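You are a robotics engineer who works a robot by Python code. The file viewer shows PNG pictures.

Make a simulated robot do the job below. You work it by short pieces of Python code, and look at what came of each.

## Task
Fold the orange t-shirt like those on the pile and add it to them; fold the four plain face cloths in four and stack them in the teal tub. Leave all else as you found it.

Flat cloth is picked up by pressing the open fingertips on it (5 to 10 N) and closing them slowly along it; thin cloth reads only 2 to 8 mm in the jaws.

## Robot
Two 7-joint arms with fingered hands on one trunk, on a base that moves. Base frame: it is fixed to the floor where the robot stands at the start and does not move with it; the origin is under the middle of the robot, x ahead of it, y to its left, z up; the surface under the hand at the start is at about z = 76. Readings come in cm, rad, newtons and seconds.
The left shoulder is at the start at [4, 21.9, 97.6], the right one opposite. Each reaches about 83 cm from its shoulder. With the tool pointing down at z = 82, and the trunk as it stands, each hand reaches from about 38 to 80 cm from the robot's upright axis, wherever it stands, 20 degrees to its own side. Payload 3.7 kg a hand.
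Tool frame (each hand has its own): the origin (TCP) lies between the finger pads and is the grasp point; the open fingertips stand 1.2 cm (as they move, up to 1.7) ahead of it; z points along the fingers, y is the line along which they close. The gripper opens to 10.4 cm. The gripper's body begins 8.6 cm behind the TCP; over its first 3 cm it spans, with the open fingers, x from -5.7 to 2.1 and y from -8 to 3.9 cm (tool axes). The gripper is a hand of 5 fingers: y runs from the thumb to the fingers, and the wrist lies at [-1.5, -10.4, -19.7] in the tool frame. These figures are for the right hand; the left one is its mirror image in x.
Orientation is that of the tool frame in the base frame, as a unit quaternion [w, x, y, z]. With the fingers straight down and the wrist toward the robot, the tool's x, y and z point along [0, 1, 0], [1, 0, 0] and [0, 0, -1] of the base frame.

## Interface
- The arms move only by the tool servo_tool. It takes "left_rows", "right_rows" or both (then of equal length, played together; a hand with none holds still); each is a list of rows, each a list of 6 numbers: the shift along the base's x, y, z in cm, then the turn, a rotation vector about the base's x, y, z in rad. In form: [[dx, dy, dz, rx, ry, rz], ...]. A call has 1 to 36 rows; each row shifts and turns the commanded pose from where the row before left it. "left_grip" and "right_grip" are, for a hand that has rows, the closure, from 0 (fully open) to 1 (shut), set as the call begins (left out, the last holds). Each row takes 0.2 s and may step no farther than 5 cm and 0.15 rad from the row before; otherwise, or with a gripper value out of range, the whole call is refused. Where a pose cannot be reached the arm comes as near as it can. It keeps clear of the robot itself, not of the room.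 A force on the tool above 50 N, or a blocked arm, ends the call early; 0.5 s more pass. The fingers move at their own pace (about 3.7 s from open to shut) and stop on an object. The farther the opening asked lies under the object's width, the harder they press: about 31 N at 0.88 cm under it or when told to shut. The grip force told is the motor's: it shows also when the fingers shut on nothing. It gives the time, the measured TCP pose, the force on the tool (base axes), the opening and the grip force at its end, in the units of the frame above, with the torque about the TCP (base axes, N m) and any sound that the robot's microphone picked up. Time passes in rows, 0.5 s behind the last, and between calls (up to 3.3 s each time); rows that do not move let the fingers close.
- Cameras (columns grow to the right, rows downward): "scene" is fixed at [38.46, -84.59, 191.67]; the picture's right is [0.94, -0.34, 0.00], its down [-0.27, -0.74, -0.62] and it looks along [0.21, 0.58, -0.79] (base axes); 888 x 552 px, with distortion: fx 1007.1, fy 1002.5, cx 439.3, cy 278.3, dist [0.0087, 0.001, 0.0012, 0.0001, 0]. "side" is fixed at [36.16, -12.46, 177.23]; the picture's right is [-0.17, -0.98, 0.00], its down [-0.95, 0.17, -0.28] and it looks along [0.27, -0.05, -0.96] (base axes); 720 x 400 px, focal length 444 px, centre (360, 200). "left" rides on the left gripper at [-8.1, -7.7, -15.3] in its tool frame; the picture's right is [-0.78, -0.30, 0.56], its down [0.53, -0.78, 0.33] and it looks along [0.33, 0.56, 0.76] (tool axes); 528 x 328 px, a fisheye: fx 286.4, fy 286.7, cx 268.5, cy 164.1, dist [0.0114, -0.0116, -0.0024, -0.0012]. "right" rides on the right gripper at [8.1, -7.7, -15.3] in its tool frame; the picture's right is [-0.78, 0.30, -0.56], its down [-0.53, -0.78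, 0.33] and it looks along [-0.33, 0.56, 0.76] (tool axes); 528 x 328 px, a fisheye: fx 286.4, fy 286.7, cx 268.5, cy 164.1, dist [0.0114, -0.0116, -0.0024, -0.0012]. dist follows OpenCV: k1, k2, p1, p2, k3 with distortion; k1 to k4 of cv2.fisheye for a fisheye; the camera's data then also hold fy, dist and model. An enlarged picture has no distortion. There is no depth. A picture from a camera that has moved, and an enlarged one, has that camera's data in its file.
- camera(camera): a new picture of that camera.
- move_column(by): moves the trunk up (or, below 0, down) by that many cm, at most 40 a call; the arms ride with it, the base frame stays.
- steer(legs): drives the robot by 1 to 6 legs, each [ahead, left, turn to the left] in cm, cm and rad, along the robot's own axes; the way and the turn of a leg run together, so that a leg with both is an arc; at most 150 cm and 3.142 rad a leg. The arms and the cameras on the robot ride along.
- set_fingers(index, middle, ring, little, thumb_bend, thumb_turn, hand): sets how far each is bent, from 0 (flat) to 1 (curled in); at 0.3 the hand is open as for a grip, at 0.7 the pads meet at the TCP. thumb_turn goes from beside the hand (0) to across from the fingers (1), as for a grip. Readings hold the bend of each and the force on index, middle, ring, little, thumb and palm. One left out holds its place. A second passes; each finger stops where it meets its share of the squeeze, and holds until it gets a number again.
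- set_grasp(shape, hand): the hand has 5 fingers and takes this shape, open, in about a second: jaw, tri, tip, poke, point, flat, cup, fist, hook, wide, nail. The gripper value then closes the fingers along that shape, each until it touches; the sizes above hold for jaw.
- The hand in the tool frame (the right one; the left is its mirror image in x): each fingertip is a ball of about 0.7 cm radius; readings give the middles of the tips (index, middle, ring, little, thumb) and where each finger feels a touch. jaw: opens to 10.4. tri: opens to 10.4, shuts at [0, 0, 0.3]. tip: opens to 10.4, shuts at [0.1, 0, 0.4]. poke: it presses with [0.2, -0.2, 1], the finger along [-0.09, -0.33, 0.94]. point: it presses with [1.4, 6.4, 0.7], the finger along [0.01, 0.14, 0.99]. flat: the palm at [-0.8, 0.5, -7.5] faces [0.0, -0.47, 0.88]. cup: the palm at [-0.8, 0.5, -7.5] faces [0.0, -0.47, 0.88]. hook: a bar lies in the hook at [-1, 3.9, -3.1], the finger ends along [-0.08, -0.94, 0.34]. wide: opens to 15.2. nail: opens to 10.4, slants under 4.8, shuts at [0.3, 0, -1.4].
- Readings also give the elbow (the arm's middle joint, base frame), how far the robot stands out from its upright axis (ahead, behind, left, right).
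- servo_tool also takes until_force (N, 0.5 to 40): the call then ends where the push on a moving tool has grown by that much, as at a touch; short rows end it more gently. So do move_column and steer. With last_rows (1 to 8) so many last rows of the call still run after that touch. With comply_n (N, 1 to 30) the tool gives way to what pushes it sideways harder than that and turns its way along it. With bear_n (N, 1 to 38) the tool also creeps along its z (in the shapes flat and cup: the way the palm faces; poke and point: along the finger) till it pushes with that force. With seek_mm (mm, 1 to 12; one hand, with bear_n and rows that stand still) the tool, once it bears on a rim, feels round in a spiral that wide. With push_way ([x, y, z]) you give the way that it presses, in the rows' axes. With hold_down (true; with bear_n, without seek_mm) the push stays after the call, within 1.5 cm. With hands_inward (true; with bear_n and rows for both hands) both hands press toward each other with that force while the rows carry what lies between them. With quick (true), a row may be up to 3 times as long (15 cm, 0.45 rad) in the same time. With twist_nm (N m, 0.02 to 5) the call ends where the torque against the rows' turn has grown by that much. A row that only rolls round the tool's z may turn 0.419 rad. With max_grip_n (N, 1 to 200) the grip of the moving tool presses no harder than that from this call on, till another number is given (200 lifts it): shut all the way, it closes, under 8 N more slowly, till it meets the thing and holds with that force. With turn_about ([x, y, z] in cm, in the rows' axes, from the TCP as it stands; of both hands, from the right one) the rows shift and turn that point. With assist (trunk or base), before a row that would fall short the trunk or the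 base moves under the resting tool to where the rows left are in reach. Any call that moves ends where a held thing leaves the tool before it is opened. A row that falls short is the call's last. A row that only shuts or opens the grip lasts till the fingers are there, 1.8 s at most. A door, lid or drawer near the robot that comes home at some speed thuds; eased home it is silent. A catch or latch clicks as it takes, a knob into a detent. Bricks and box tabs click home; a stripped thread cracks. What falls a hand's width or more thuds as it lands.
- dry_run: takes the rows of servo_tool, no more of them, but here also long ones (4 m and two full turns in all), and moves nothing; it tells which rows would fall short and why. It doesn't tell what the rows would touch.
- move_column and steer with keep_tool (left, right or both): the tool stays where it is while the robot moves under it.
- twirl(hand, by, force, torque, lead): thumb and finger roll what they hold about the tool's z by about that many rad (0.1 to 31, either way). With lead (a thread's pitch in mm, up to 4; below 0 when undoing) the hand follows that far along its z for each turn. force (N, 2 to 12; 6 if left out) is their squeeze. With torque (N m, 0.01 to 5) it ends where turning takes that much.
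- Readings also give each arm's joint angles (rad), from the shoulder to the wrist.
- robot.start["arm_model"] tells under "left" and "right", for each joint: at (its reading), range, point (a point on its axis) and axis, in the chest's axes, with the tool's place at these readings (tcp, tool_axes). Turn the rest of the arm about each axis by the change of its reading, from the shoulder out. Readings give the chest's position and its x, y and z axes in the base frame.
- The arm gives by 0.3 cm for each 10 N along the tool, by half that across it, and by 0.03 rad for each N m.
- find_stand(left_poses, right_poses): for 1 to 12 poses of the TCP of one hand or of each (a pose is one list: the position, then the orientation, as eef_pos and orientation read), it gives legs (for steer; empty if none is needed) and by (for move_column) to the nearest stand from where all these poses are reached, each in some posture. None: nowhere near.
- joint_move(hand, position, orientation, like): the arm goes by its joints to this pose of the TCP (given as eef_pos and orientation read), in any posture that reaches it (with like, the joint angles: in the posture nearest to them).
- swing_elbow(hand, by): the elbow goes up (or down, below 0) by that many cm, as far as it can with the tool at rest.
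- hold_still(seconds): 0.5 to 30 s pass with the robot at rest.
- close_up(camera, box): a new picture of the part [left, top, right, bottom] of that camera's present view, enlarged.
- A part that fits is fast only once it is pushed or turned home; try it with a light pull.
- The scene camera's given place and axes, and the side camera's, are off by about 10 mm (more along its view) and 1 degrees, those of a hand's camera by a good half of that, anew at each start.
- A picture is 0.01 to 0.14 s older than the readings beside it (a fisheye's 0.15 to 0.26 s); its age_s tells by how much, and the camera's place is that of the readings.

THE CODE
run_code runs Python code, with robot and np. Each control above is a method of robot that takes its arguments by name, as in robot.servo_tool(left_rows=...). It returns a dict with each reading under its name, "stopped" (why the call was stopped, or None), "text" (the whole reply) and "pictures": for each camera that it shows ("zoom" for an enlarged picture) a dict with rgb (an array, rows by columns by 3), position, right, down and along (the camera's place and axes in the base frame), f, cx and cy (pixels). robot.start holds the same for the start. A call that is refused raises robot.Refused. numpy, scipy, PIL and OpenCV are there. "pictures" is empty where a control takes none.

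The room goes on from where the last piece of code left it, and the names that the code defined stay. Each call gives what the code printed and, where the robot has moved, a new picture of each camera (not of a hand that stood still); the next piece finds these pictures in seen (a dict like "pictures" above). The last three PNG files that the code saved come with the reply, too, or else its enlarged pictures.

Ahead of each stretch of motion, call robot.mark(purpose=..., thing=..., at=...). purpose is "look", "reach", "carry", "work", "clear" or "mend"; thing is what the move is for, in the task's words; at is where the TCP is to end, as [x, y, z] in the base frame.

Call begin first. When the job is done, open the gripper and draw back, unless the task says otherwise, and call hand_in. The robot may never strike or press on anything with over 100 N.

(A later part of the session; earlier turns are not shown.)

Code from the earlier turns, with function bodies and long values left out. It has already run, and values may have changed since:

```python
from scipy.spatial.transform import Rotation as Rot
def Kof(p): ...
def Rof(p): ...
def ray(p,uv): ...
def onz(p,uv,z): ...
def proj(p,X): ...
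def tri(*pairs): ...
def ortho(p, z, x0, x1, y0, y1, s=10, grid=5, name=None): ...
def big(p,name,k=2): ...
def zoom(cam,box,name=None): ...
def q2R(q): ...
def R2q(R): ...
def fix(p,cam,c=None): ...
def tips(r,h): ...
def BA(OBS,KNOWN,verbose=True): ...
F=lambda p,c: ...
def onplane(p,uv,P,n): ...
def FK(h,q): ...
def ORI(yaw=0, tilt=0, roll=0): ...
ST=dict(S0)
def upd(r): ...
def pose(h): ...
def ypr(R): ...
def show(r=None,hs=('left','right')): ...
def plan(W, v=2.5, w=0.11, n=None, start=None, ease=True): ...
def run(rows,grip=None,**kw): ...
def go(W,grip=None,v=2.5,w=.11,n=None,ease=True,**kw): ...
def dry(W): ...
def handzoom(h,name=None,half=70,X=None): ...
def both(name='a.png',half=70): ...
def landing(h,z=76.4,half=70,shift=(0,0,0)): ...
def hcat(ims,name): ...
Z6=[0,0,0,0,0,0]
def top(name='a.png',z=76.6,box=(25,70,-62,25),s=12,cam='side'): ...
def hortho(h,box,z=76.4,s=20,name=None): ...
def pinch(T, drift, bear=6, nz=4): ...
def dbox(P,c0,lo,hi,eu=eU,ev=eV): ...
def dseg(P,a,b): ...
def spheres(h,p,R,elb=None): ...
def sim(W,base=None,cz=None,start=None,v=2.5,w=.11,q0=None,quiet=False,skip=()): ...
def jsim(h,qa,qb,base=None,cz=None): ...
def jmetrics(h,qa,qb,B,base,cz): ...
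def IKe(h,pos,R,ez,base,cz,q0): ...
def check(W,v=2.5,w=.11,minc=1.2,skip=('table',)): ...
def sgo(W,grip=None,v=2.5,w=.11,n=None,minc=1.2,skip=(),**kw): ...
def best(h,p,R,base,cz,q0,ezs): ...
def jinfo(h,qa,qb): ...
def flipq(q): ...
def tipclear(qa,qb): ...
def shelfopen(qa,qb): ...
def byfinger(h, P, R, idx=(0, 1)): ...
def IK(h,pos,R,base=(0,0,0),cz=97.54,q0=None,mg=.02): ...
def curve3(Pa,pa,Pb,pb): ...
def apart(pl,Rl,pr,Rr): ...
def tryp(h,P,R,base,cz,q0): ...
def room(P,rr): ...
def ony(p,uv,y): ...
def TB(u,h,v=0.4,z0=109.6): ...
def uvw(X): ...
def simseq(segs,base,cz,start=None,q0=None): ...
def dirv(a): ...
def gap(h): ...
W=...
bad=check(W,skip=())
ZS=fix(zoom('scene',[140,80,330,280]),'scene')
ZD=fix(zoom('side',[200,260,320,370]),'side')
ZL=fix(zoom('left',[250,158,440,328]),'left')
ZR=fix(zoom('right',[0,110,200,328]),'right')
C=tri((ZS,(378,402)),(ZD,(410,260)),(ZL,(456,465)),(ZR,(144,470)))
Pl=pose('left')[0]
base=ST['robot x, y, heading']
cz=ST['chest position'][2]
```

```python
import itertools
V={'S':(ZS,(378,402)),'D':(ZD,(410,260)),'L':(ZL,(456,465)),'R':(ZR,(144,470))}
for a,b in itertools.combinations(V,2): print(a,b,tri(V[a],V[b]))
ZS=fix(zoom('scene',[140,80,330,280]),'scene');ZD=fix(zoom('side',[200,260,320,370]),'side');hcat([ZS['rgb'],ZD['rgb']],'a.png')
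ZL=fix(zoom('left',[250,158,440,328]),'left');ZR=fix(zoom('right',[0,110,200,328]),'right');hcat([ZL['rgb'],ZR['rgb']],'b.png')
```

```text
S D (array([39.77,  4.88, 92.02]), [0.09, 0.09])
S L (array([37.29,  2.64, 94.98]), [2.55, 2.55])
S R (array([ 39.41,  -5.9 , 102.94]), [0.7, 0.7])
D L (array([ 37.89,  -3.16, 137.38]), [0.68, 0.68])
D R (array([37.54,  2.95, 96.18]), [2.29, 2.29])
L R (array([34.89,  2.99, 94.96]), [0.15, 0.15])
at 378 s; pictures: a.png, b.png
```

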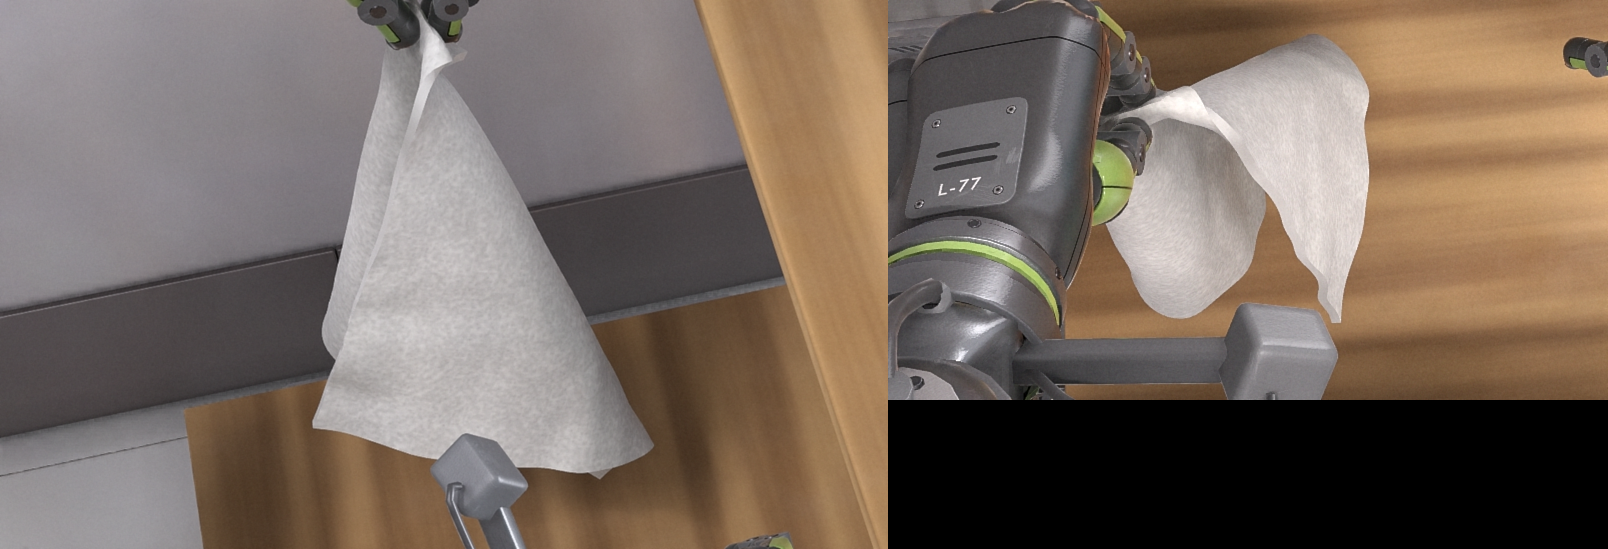

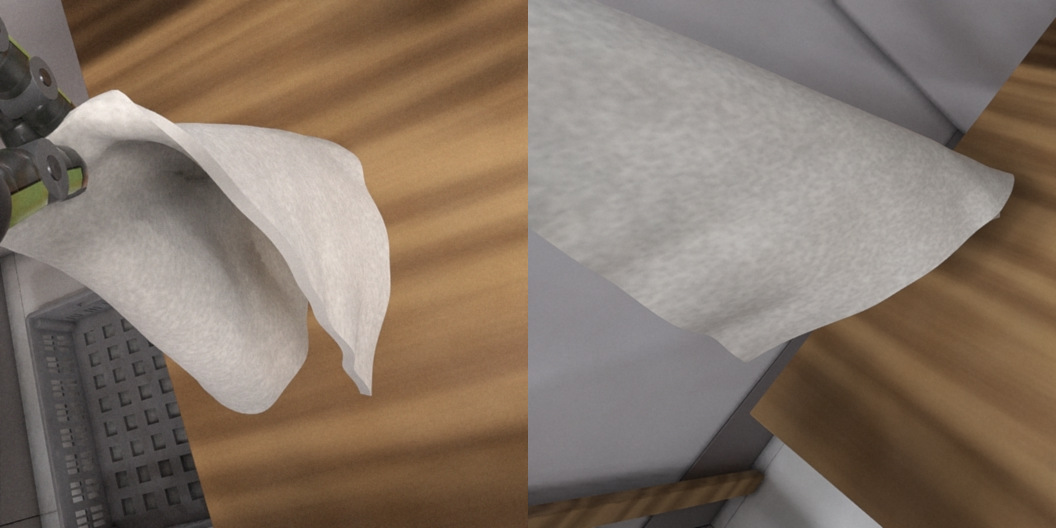

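```python
W={'left':[((49,9,111.5),ORI(36,2)),((51,11,108.5),ORI(62,0)),((51,11,106.2),ORI(65,0))],
   'right':[((48.5,-8.5,92),ORI(-22,-1,55)),((46.5,-5.5,91),ORI(-40,0,66)),((46,-4.5,90.5),ORI(-43,0,68))]}
sim(W);bad=check(W,skip=(),w=.08,v=1);print(bad)
if not bad:
    robot.mark(purpose='reach',thing='white face cloth',at=[46,-4.5,90.5])
    r=sgo(W,v=1,w=.08);print(gap('left'))
```

```text
left rows 13 ikerr 0.0 {'shelf': (4.3, 12)} q [ 1.97  0.32 -1.87  1.98  1.58 -1.87  2.68] elb [ 43.  30. 134.]
right rows 13 ikerr 0.0 {} q [-0.    0.61 -1.13  2.24 -0.94 -1.16  2.65] elb [ 15. -39.  95.]
hands apart 17.6 4
[]
left [ 51.08  10.98 106.26] ytr [64.7  0.   0.4] F [-0.3, 0.4, -0.6] open 0.0 gf 30.5 ff [0.0, 0.0, 0.0, 0.0, 0.1, 0.0] elb [ 41.  29. 138.] q [ 2.13  0.27 -2.03  1.99  1.68 -1.7   2.67]
right [46.02 -4.46 90.57] ytr [-43.2   0.3  67.9] F [2.4, 0.4, -1.2] open 3.84 gf 0.1 ff [0.1, 0.1, 0.1, 0.0, 0.0, 0.0] elb [ 16. -39.  95.] q [ 0.01  0.61 -1.15  2.25 -0.95 -1.18  2.64]
["left joints allow a turn about the tool's z of: [5.411, -1.047]", "right joints allow a turn about the tool's z of: [2.094, -5.411]", 'stops so far: 1']
base [10.37, -0.03, 0.004] chest z 122.27 t 383.7
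1.53
at 384 s; pictures: scene, right, left, side
```

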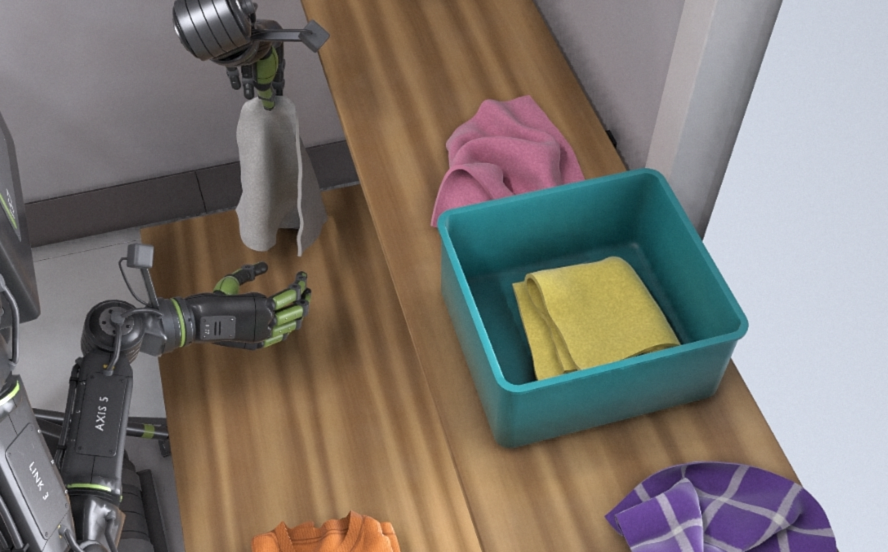

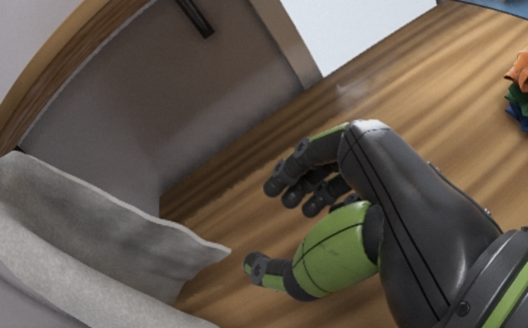

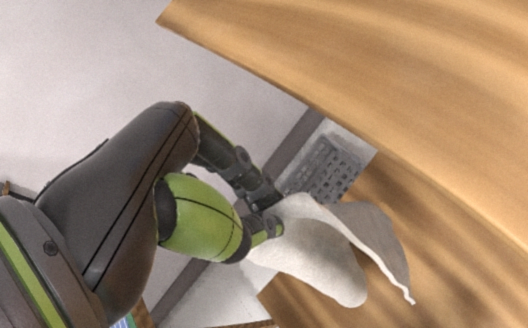

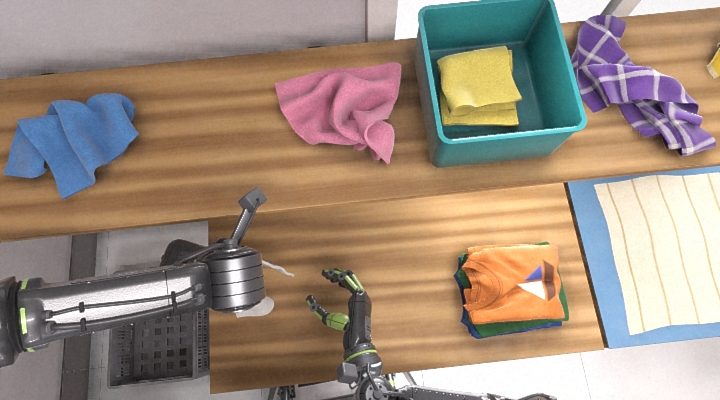

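```python
ims=[];SS=[]
for k in range(2):
    ZS=fix(zoom('scene',[220,150,360,290]),'scene');ZD=fix(zoom('side',[240,240,340,310]),'side');SS.append((ZS,ZD))
    hcat([ZS['rgb'],ZD['rgb']],'ab'[k]+'.png')
```

```text
at 386 s; pictures: a.png, b.png
```

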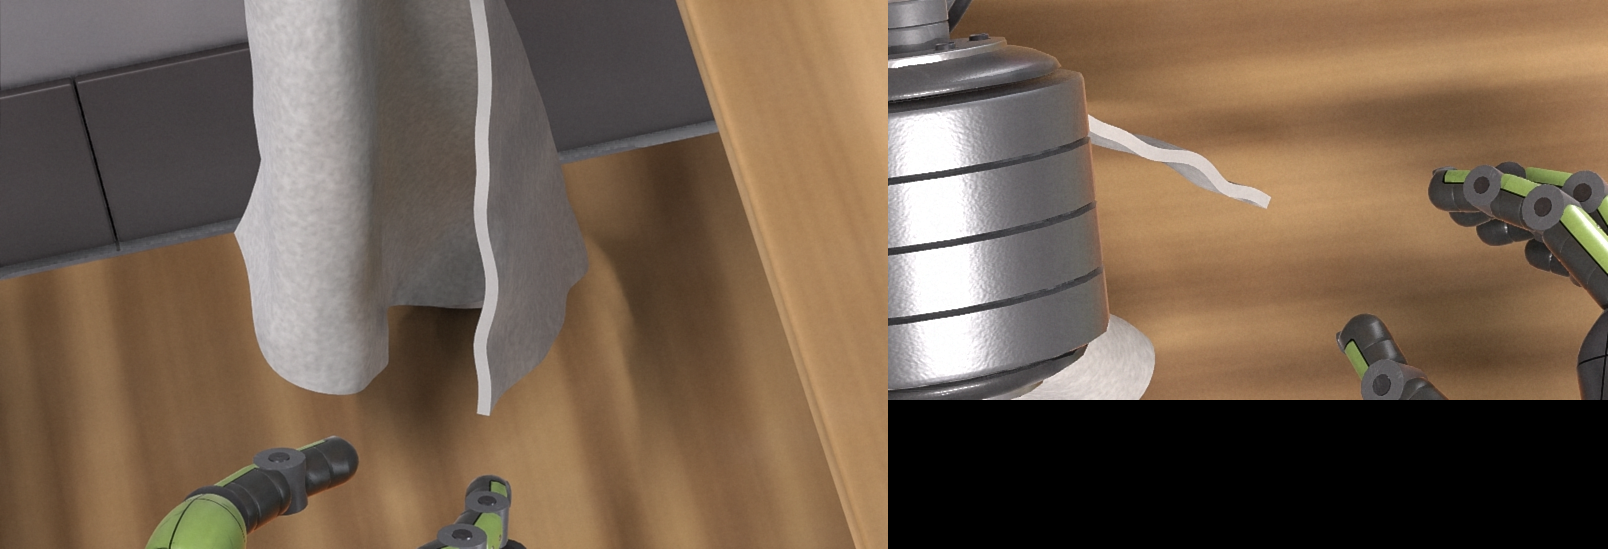

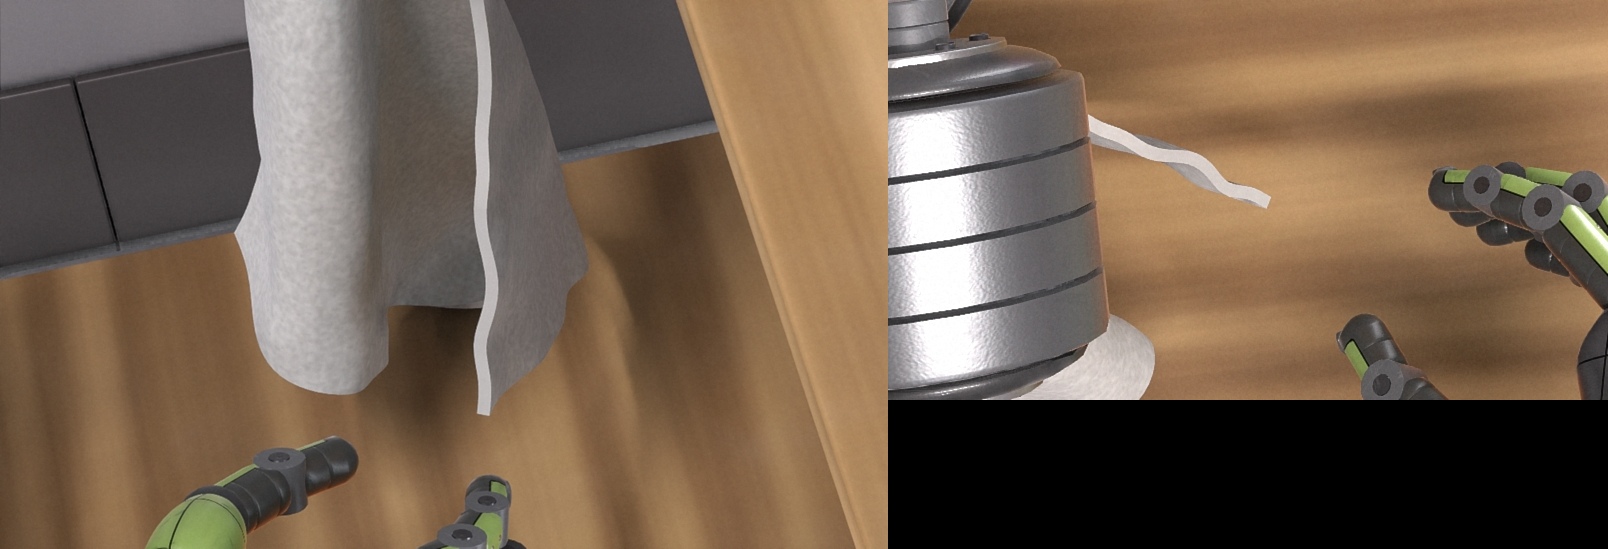

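```python
ZR=fix(zoom('right',[130,190,260,320],'a.png'),'right')
C=tri((ZS,(483,414)),(ZD,(381,202)));print(C,proj(ZR,C[0]))
print('edge');[print(x) for x in curve3(ZS,[(483,385),(480,350),(490,290),(481,210),(484,120)],ZD,np.array([(1269,202),(1250,193),(1225,186),(1195,158),(1160,153),(1120,135),(1090,123)])-[888,0])]
print('hem');[print(x) for x in curve3(ZS,[(505,397),(530,375),(552,348)],ZD,np.array([(1269,202),(1230,196),(1200,185),(1180,160),(1150,138)])-[888,0])]
print(tri((ZS,(337,458)),(ZD,(477,337))),tips(ST,'right')[4].round(2))
```

```text
(array([49.96,  0.62, 86.65]), [0.02, 0.02]) [[429.14823086 214.35206773]]
edge
(array([50.21,  1.08, 87.59]), [0.0, 0.0])
(array([50.38,  1.63, 88.75]), [0.0, 0.0])
(array([51.13,  2.25, 90.87]), [0.0, 0.0])
(array([51.45,  3.46, 93.49]), [0.0, 0.0])
(array([52.11,  4.62, 96.36]), [0.09, 0.09])
hem
(array([51.16,  3.03, 84.3 ]), [0.0, 0.0])
(array([52.29,  3.9 , 84.05]), [0.0, 0.0])
(array([53.37,  4.92, 83.93]), [0.0, 0.0])
(array([44.53, -2.4 , 90.14]), [0.1, 0.1]) [44.18 -2.3  90.48]
at 386 s; pictures: a.png
```

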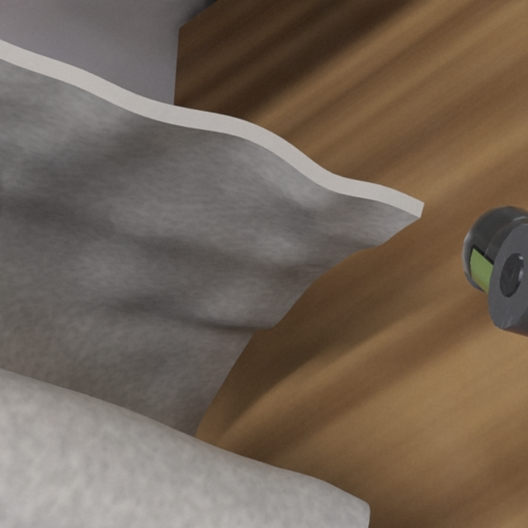

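```python
R=ORI(-30,0,64);P=np.array([50.8,3.05,88.2])
robot.mark(purpose='reach',thing='white face cloth',at=P.tolist())
r=sgo({'right':[(P-4.5*R[:,2],ORI(-33,0,65)),(P,R)]},grip=.68,v=1.6)
a=handzoom('right',None,55)
r=run({'right':[Z6]*3},grip=1.0);show(r,['right']);print(gap('left'),gap('right'))
hcat([a['rgb'],handzoom('right',None,55)['rgb']],'a.png')
```

```text
right [50.72  3.07 88.09] ytr [-29.8  -0.1  64.1] F [2.0, -0.3, -1.1] open 3.28 gf 0.0 ff [0.0, 0.0, 0.1, 0.1, 0.0, 0.0] elb [ 22. -35.  95.] q [ 0.25  0.49 -1.19  2.04 -0.66 -0.99  2.49]
["right joints allow a turn about the tool's z of: [2.094, -4.014]", 'stops so far: 1']
base [10.37, -0.03, 0.004] chest z 122.32 t 388.1
right [50.73  3.06 88.09] ytr [-29.8  -0.1  64.1] F [2.0, 0.0, -1.1] open 0.0 gf 30.9 ff [0.0, 0.1, 0.0, 0.0, 0.0, 0.0] elb [ 22. -35.  95.] q [ 0.25  0.49 -1.19  2.04 -0.66 -0.99  2.49]
["right joints allow a turn about the tool's z of: [2.094, -4.014]", 'stops so far: 1']
base [10.37, -0.03, 0.004] chest z 122.32 t 390.5
1.53 1.26
at 391 s; pictures: scene, right, side, a.png
```

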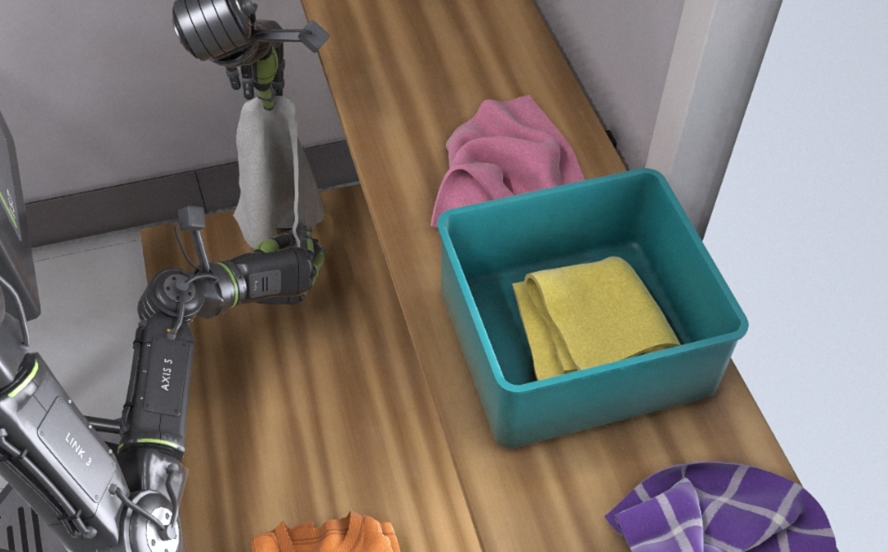

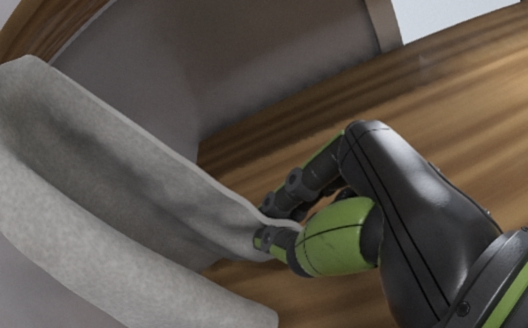

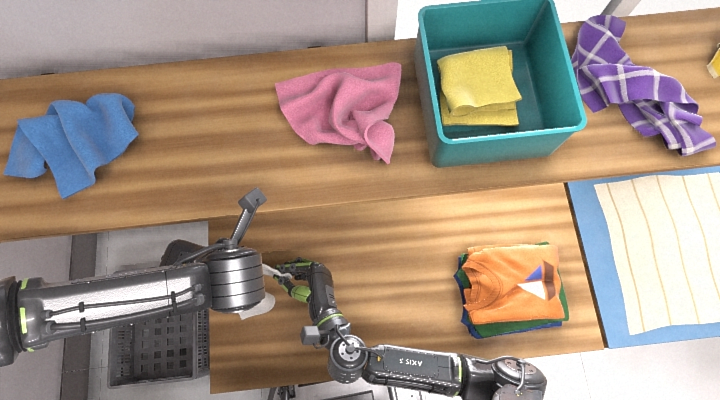

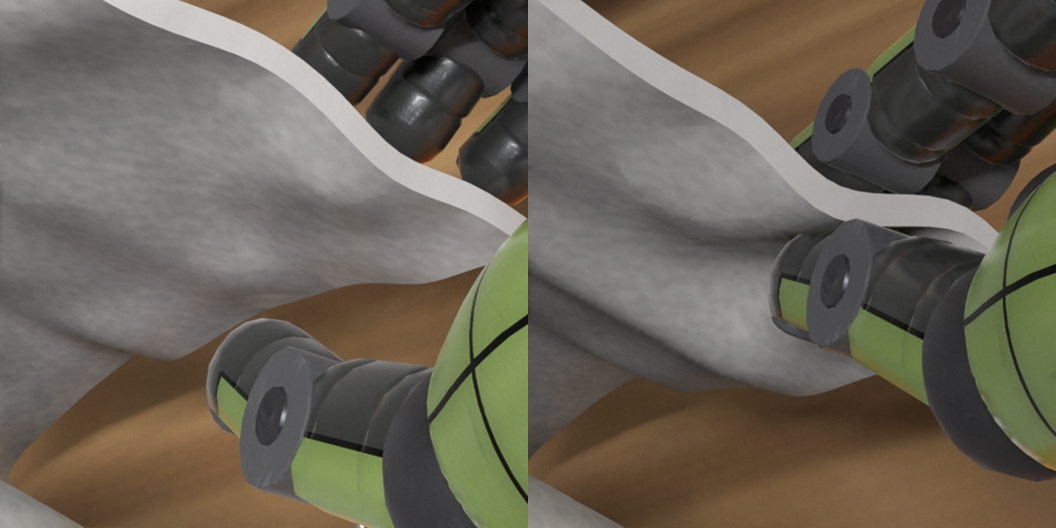

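```python
W={'left':[((50.8,9.5,105.5),ORI(50,0,-4)),((50.3,7,104),ORI(30,0,-10)),((50,4,101.8),ORI(12,2,-16))],
   'right':[((50.6,-2.2,91.2),ORI(-20,0,50)),((50.3,-8.3,94.5),ORI(-9,0,33)),((50,-14.5,101.8),ORI(2,2,10))]}
sim(W);bad=check(W,skip=());print(bad)
rows=plan(W,w=.08);a=pose('left')[0]+np.cumsum(np.array(rows['left'])[:,:3],0);b=pose('right')[0]+np.cumsum(np.array(rows['right'])[:,:3],0);print(np.linalg.norm(a-b,axis=1).round(1))
if not bad:
    robot.mark(purpose='work',thing='white face cloth',at=[50,-14.5,101.8])
    r=sgo(W,w=.08);print(gap('left'),gap('right'))
    both('a.png',70)
```

```text
left rows 13 ikerr 0.0 {'shelf': (3.6, 8)} q [ 2.03  0.43 -2.11  2.35  0.87 -1.24  2.42] elb [ 41.  34. 134.]
right rows 13 ikerr 0.0 {'shelf': (2.0, 12)} q [ 1.15  1.01 -1.18  2.44  0.82 -1.44  1.38] elb [ 32. -48. 116.]
hands apart 3.1 12
[]
[19.5 19.3 19.  18.7 18.5 18.3 18.2 18.2 18.1 18.  17.9 17.9 17.9 17.9
 18.1 18.3 18.5]
left [ 50.03   3.92 101.8 ] ytr [ 12.4   1.7 -16.2] F [-0.5, 0.3, -0.6] open 0.0 gf 31.0 ff [0.1, 0.0, 0.0, 0.1, 0.1, 0.0] elb [ 41.  34. 135.] q [ 2.03  0.44 -2.11  2.37  0.87 -1.25  2.44]
right [ 50.05 -14.5  101.8 ] ytr [ 2.1  2.1 10.1] F [0.5, -0.5, 0.0] open 0.0 gf 30.7 ff [0.0, 0.0, 0.0, 0.0, 0.1, 0.0] elb [ 32. -48. 115.] q [ 1.14  1.   -1.17  2.45  0.82 -1.46  1.39]
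["left joints allow a turn about the tool's z of: [6.283, -1.047]", "right joints allow a turn about the tool's z of: [1.571, -4.189]", 'stops so far: 1']
base [10.37, -0.03, 0.004] chest z 122.35 t 395.0
1.6 1.21
at 395 s; pictures: scene, right, left, side, a.png
```

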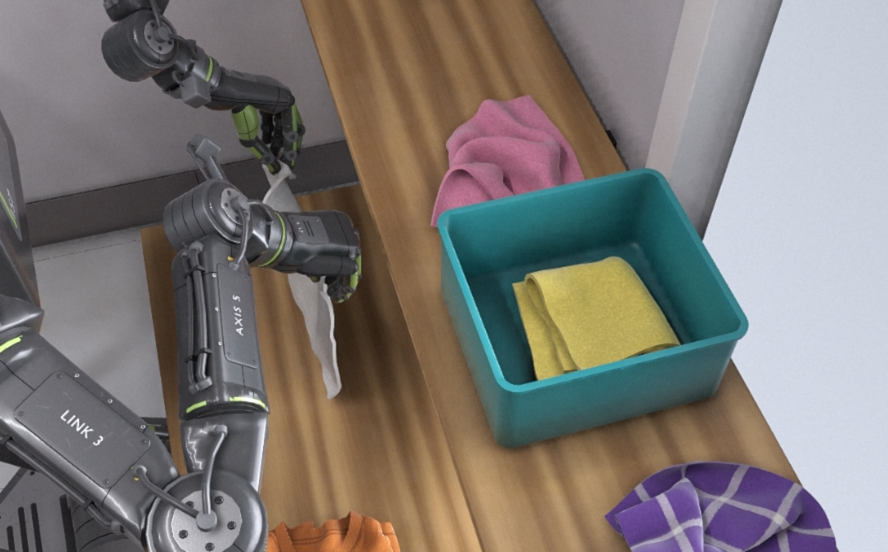

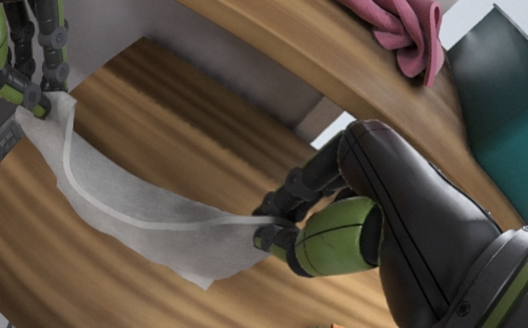

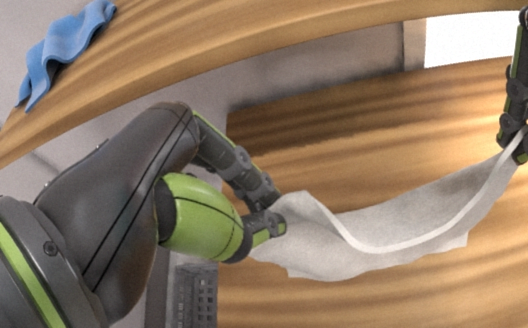

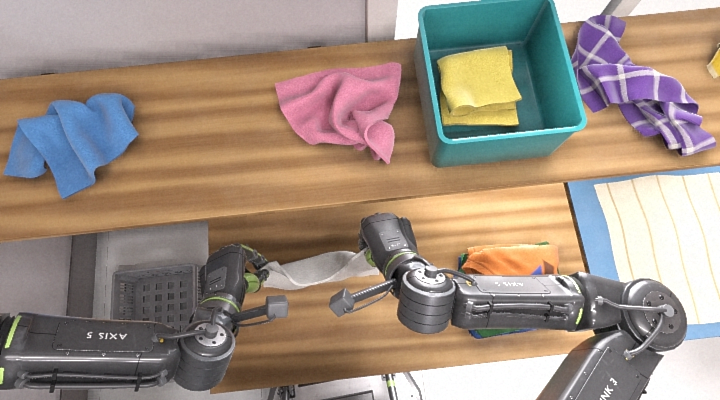

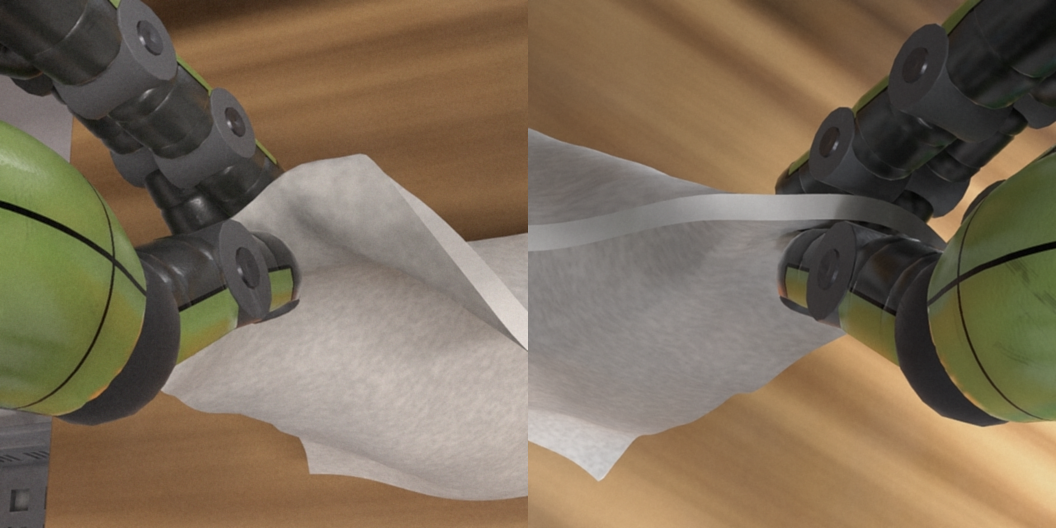

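```python
PL=fix(seen['left'],'left');PR=fix(seen['right'],'right');PD=fix(seen['side'],'side');PS=fix(seen['scene'],'scene')
print('BR',tri((PR,(205,289)),(PL,(467,246)),(PS,(331,399))))
print('BL',tri((PL,(289,276)),(PR,(57,186))))
for x in curve3(PL,[(305,191),(335,222),(365,249),(420,238),(470,202),(510,150)],PR,[(75,100),(66,150),(72,180),(100,210),(140,227),(190,225),(240,221),(270,220)]): print(x)
def layW(xt,yl,yr,zl,zr,RLs,RRs,xs=((0,0),(-1,-2.2),(-4,-4.9),(-7.8,-8.7),(-10.3,-12.5))):
    return {'left':[((xt+a,yl,zl+b),R) for (a,b),R in zip(xs,RLs)],'right':[((xt+a,yr,zr+b),R) for (a,b),R in zip(xs,RRs)]}
W=layW(50,4.6,-14.9,100,100,[ORI(y,t,ro) for y,t,ro in [(12,0,-16),(13,-2,-15),(15,-6,-14),(17,-10,-12),(18,-12,-10)]],[ORI(y,t,ro) for y,t,ro in [(2,-1,10),(2,-4,10),(2,-10,10),(2,-18,9),(2,-25,8)]])
sim(W);print(check(W,skip=()))
```

```text
BR (array([ 48.15, -16.83,  78.1 ]), [0.42, 0.4, 0.21])
BL (array([49.35,  7.85, 81.47]), [0.0, 0.0])
(array([ 32.55,  -4.47, 138.7 ]), [0.0, 0.0])
(array([ 47.99,  -0.62, 103.05]), [0.01, 0.01])
(array([53.05, -2.84, 71.85]), [0.0, 0.0])
(array([ 45.05,  -4.11, 107.07]), [0.01, 0.01])
(array([ 44.81,  -5.04, 110.81]), [0.0, 0.0])
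(array([ 49.38, -13.01, 102.94]), [0.01, 0.01])
left rows 9 ikerr 0.0 {'shelf': (4.2, 0)} q [ 1.64  0.27 -2.26  2.36  0.73 -1.36  2.71] elb [ 45.  29. 123.]
right rows 9 ikerr 0.0 {'shelf': (1.8, 0)} q [ 0.89  0.98 -1.36  2.34  0.88 -1.39  1.38] elb [ 30. -47. 111.]
hands apart 2.2 8
[]
at 395 s; pictures: none, as the robot has not moved
```

```python
W=layW(50,4.6,-14.8,98.8,100,[ORI(y,t,ro) for y,t,ro in [(12,0,-16),(13,-2,-15),(15,-6,-14),(17,-10,-12),(18,-12,-10)]],[ORI(y,t,ro) for y,t,ro in [(2,-1,10),(2,-4,10),(2,-10,10),(2,-18,9),(2,-25,8)]])
robot.mark(purpose='work',thing='white face cloth',at=[39.7,-14.8,87.5])
r=sgo(W,v=1.6);print(gap('left'),gap('right'))
top('a.png',z=76.4,box=(30,60,-26,20),s=18)
hcat([hortho('left',(32,56,-22,14),s=18),hortho('right',(32,56,-22,14),s=18)],'b.png')
```

```text
left [39.65  4.62 86.31] ytr [ 17.7 -12.   -9.8] F [-0.2, 0.1, -0.5] open 0.0 gf 30.8 ff [0.0, 0.0, 0.0, 0.0, 0.0, 0.0] elb [ 44.  32. 117.] q [ 1.43  0.4  -2.1   2.35  0.64 -1.51  2.53]
right [ 39.64 -14.8   87.48] ytr [  1.8 -24.9   7.5] F [-0.6, -0.6, 0.0] open 0.0 gf 30.9 ff [0.1, 0.1, 0.1, 0.0, 0.0, 0.0] elb [ 30. -47. 110.] q [ 0.9   0.97 -1.38  2.36  0.87 -1.42  1.4 ]
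["left joints allow a turn about the tool's z of: [6.283, -0.873]", "right joints allow a turn about the tool's z of: [1.571, -4.189]", 'stops so far: 1']
base [10.37, -0.03, 0.004] chest z 122.28 t 398.9
1.67 1.21
at 399 s; pictures: scene, right, left, side, a.png, b.png
```

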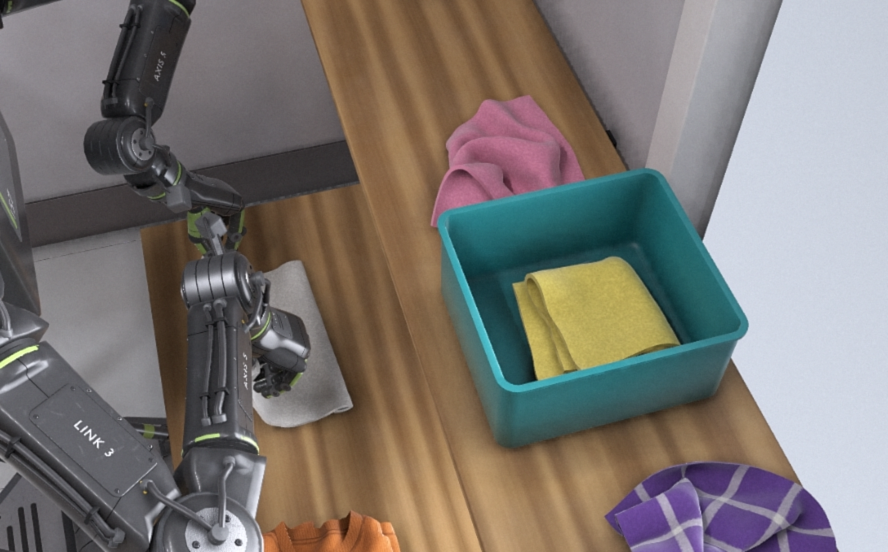

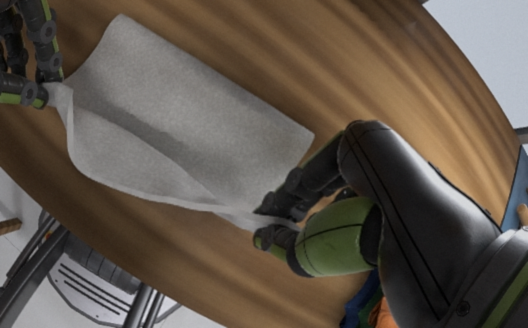

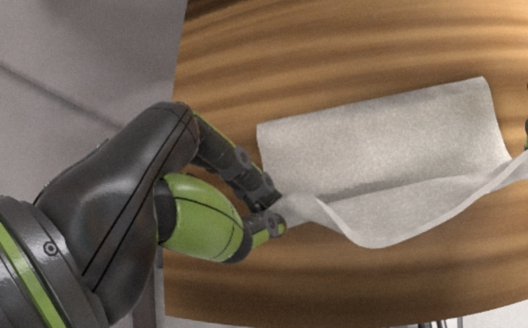

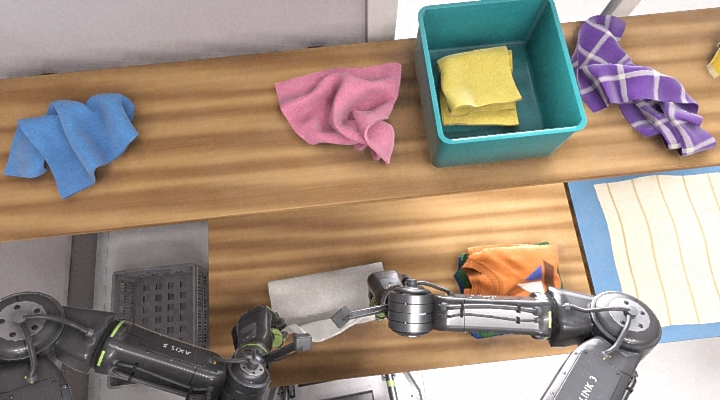

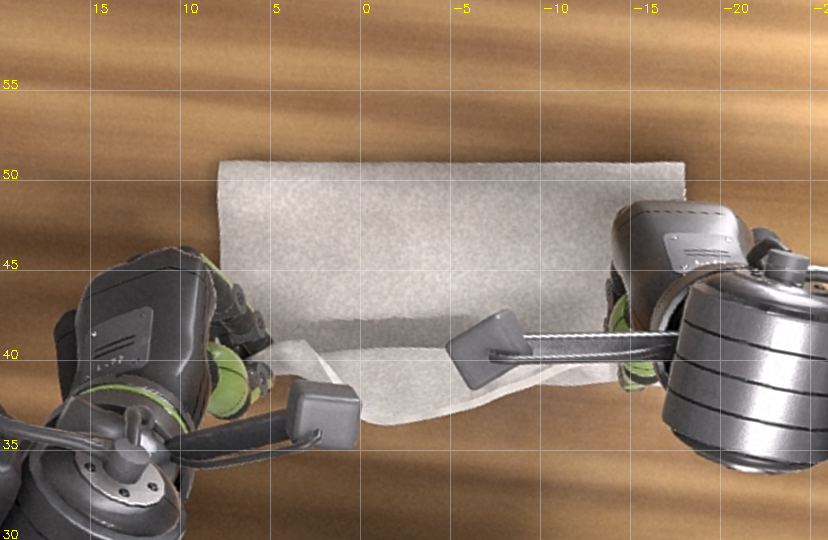

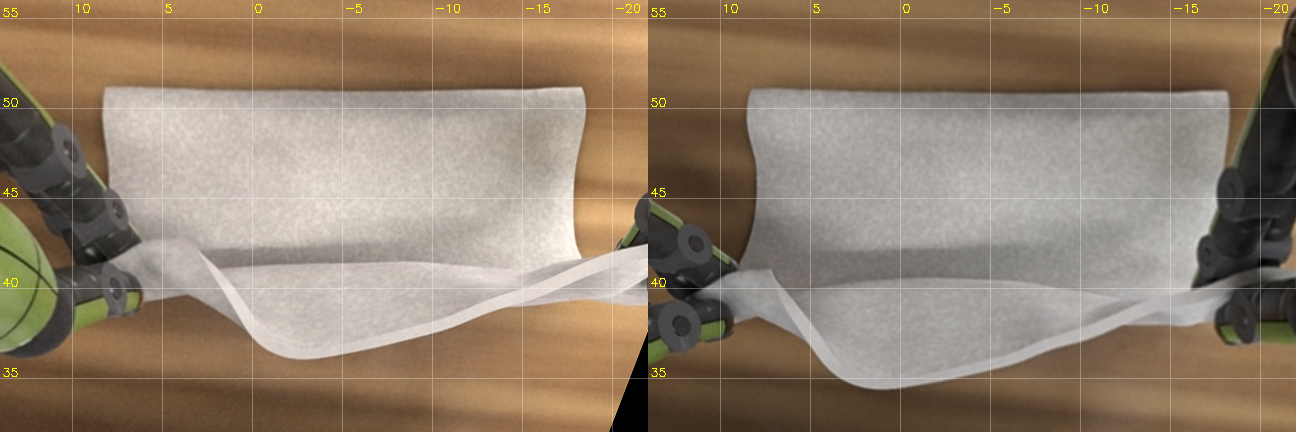

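```python
ZS=fix(zoom('scene',[270,345,380,440],'a.png'),'scene');zoom('scene',[250,240,350,320],'b.png');
```

```text
at 399 s; pictures: a.png, b.png
```

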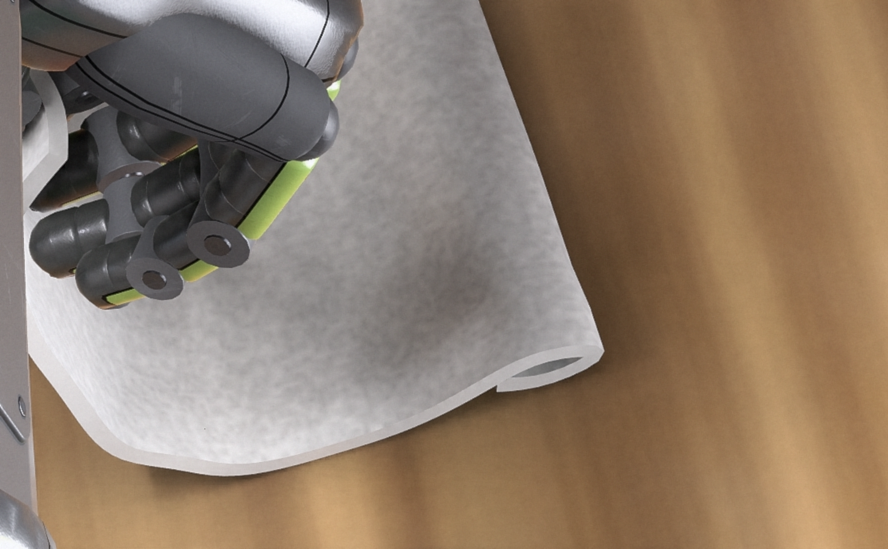

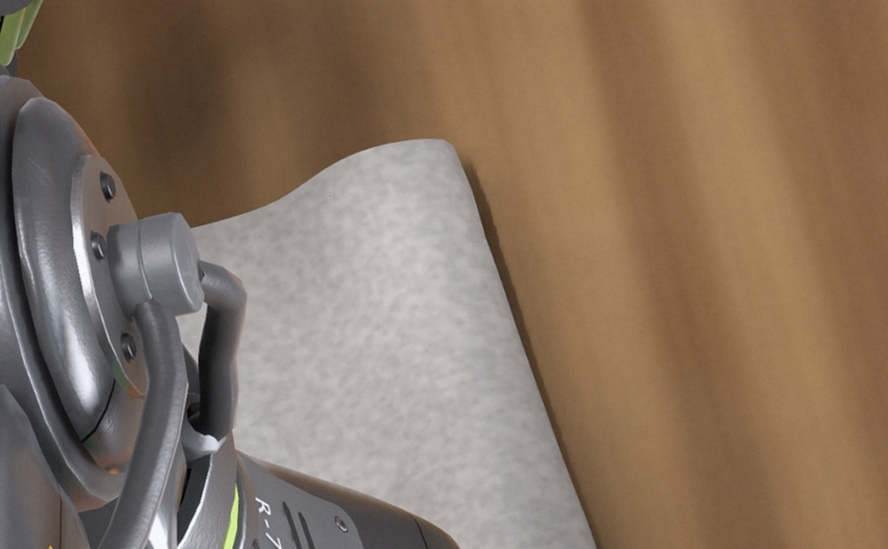

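```python
RLs=[ORI(15,-6,-14),ORI(13,-1,-15),ORI(12,0,-16),ORI(12,0,-16)];RRs=[ORI(2,-12,10),ORI(2,-3,10),ORI(2,0,10),ORI(2,0,10)]
xs=[(44,94.5),(48.8,99.7),(50.5,101.4),(50.6,102.8)]
W={'left':[((x+.4,5.0,z-1.1),R) for (x,z),R in zip(xs,RLs)],'right':[((x,-15.3,z),R) for (x,z),R in zip(xs,RRs)]}
robot.mark(purpose='mend',thing='white face cloth',at=[50.6,-15.3,102.8])
r=sgo(W,v=1.3);print(gap('left'),gap('right'))
ZS=fix(zoom('scene',[280,300,400,420]),'scene');hcat([ZS['rgb']],'a.png')
```

```text
Traceback (most recent call last):
  File "code158", line 5, in <module>
    r=sgo(W,v=1.3);print(gap('left'),gap('right'))
  File "code53", line 21, in sgo
    if bad: raise RuntimeError('not run: '+str(bad[:4]+bad[-2:]))
            ^^^^^^^^^^^^^^^^^^^^^^^^^^^^^^^^^^^^^^^^^^^^^^^^^^^^^
RuntimeError: not run: [('right', 17, 'shelf', 0.9), ('right', 17, 'shelf', 0.9)]
at 399 s; pictures: none, as the robot has not moved
```

```python
RRs=[ORI(2,-12,10),ORI(2,-1,10),ORI(2,4,10),ORI(2,5,10)]
xs=[(44,94.5),(48.6,99.7),(50.2,101.4),(50.3,102.8)]
W={'left':[((x+.5,5.0,z-1.1),R) for (x,z),R in zip(xs,RLs)],'right':[((x,-15.3,z),R) for (x,z),R in zip(xs,RRs)]}
r=sgo(W,v=1.3);print(gap('left'),gap('right'))
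ZS=fix(zoom('scene',[280,300,400,420]),'scene');hcat([ZS['rgb']],'a.png')
```

```text
left [ 50.85   5.05 101.66] ytr [ 12.2  -0.  -16.1] F [-0.1, 0.0, -0.6] open 0.0 gf 31.2 ff [0.0, 0.0, 0.0, 0.0, 0.0, 0.0] elb [ 41.  38. 128.] q [ 1.8   0.59 -1.89  2.35  0.86 -1.38  2.2 ]
right [ 50.4  -15.32 102.8 ] ytr [ 1.9  4.9 10.2] F [0.7, -0.4, -0.3] open 0.0 gf 30.7 ff [0.0, 0.0, 0.0, 0.1, 0.0, 0.0] elb [ 31. -49. 116.] q [ 1.15  1.04 -1.17  2.48  0.79 -1.43  1.39]
["left joints allow a turn about the tool's z of: [1.396, -1.222]", "right joints allow a turn about the tool's z of: [1.571, -4.189]", 'stops so far: 1']
base [10.37, -0.03, 0.004] chest z 122.33 t 403.1
1.61 1.05
at 403 s; pictures: scene, right, left, side, a.png
```

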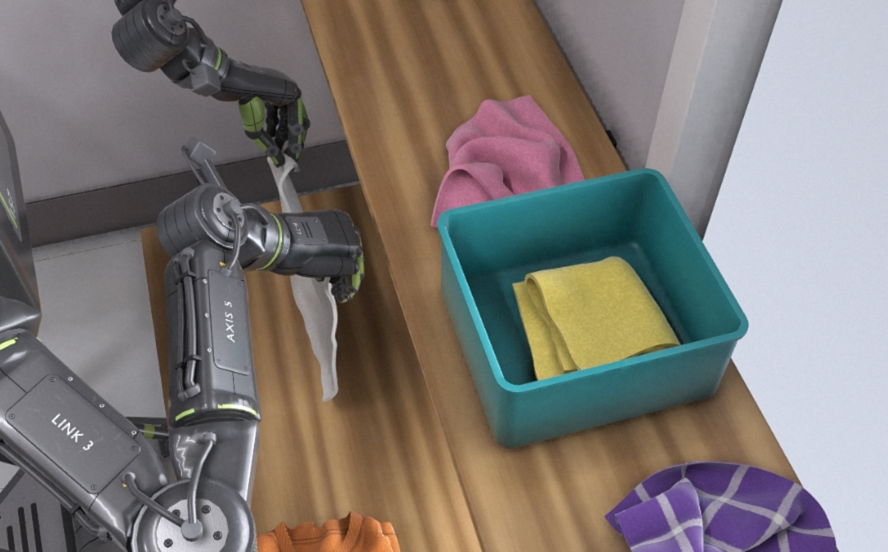

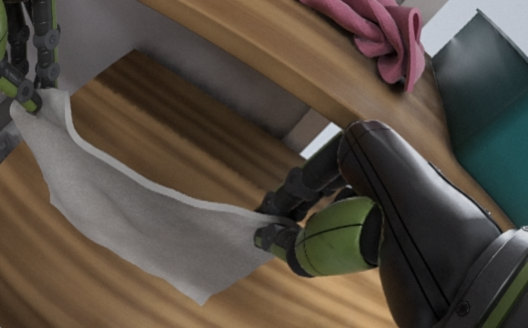

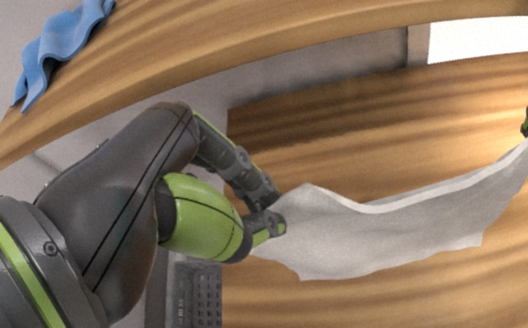

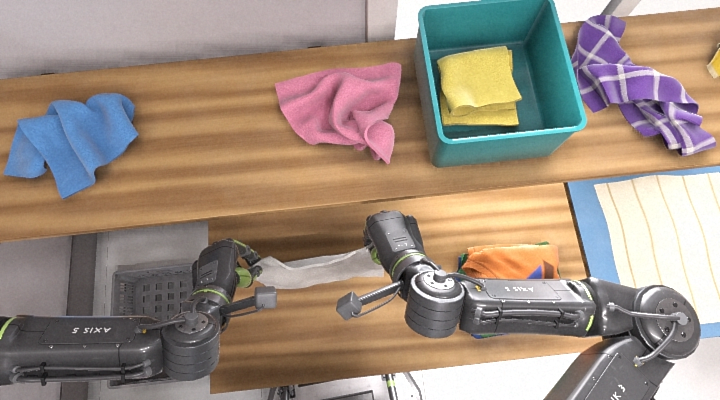

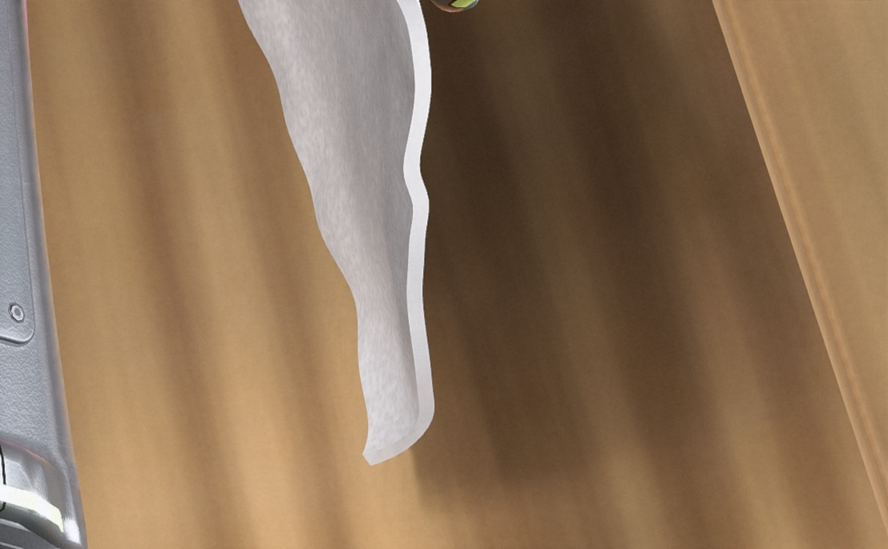

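```python
ZS=fix(zoom('scene',[280,300,400,420]),'scene');ZR=fix(zoom('right',[30,150,260,328]),'right');ZL=fix(zoom('left',[270,150,528,300]),'left');ZD=fix(zoom('side',[245,235,400,305]),'side')
hcat([ZR['rgb'],ZL['rgb']],'a.png');hcat([ZS['rgb'],ZD['rgb']],'b.png')
PL=fix(seen['left'],'left');PR=fix(seen['right'],'right')
print('BR',tri((PR,(203,304)),(PL,(481,246)),(ZS,(368,460))))
print('BL',tri((PR,(52,203)),(PL,(301,281))))
```

```text
BR (array([ 47.29, -17.66,  79.59]), [0.21, 0.15, 0.07])
BL (array([49.02,  7.81, 79.02]), [0.12, 0.12])
at 406 s; pictures: a.png, b.png
```

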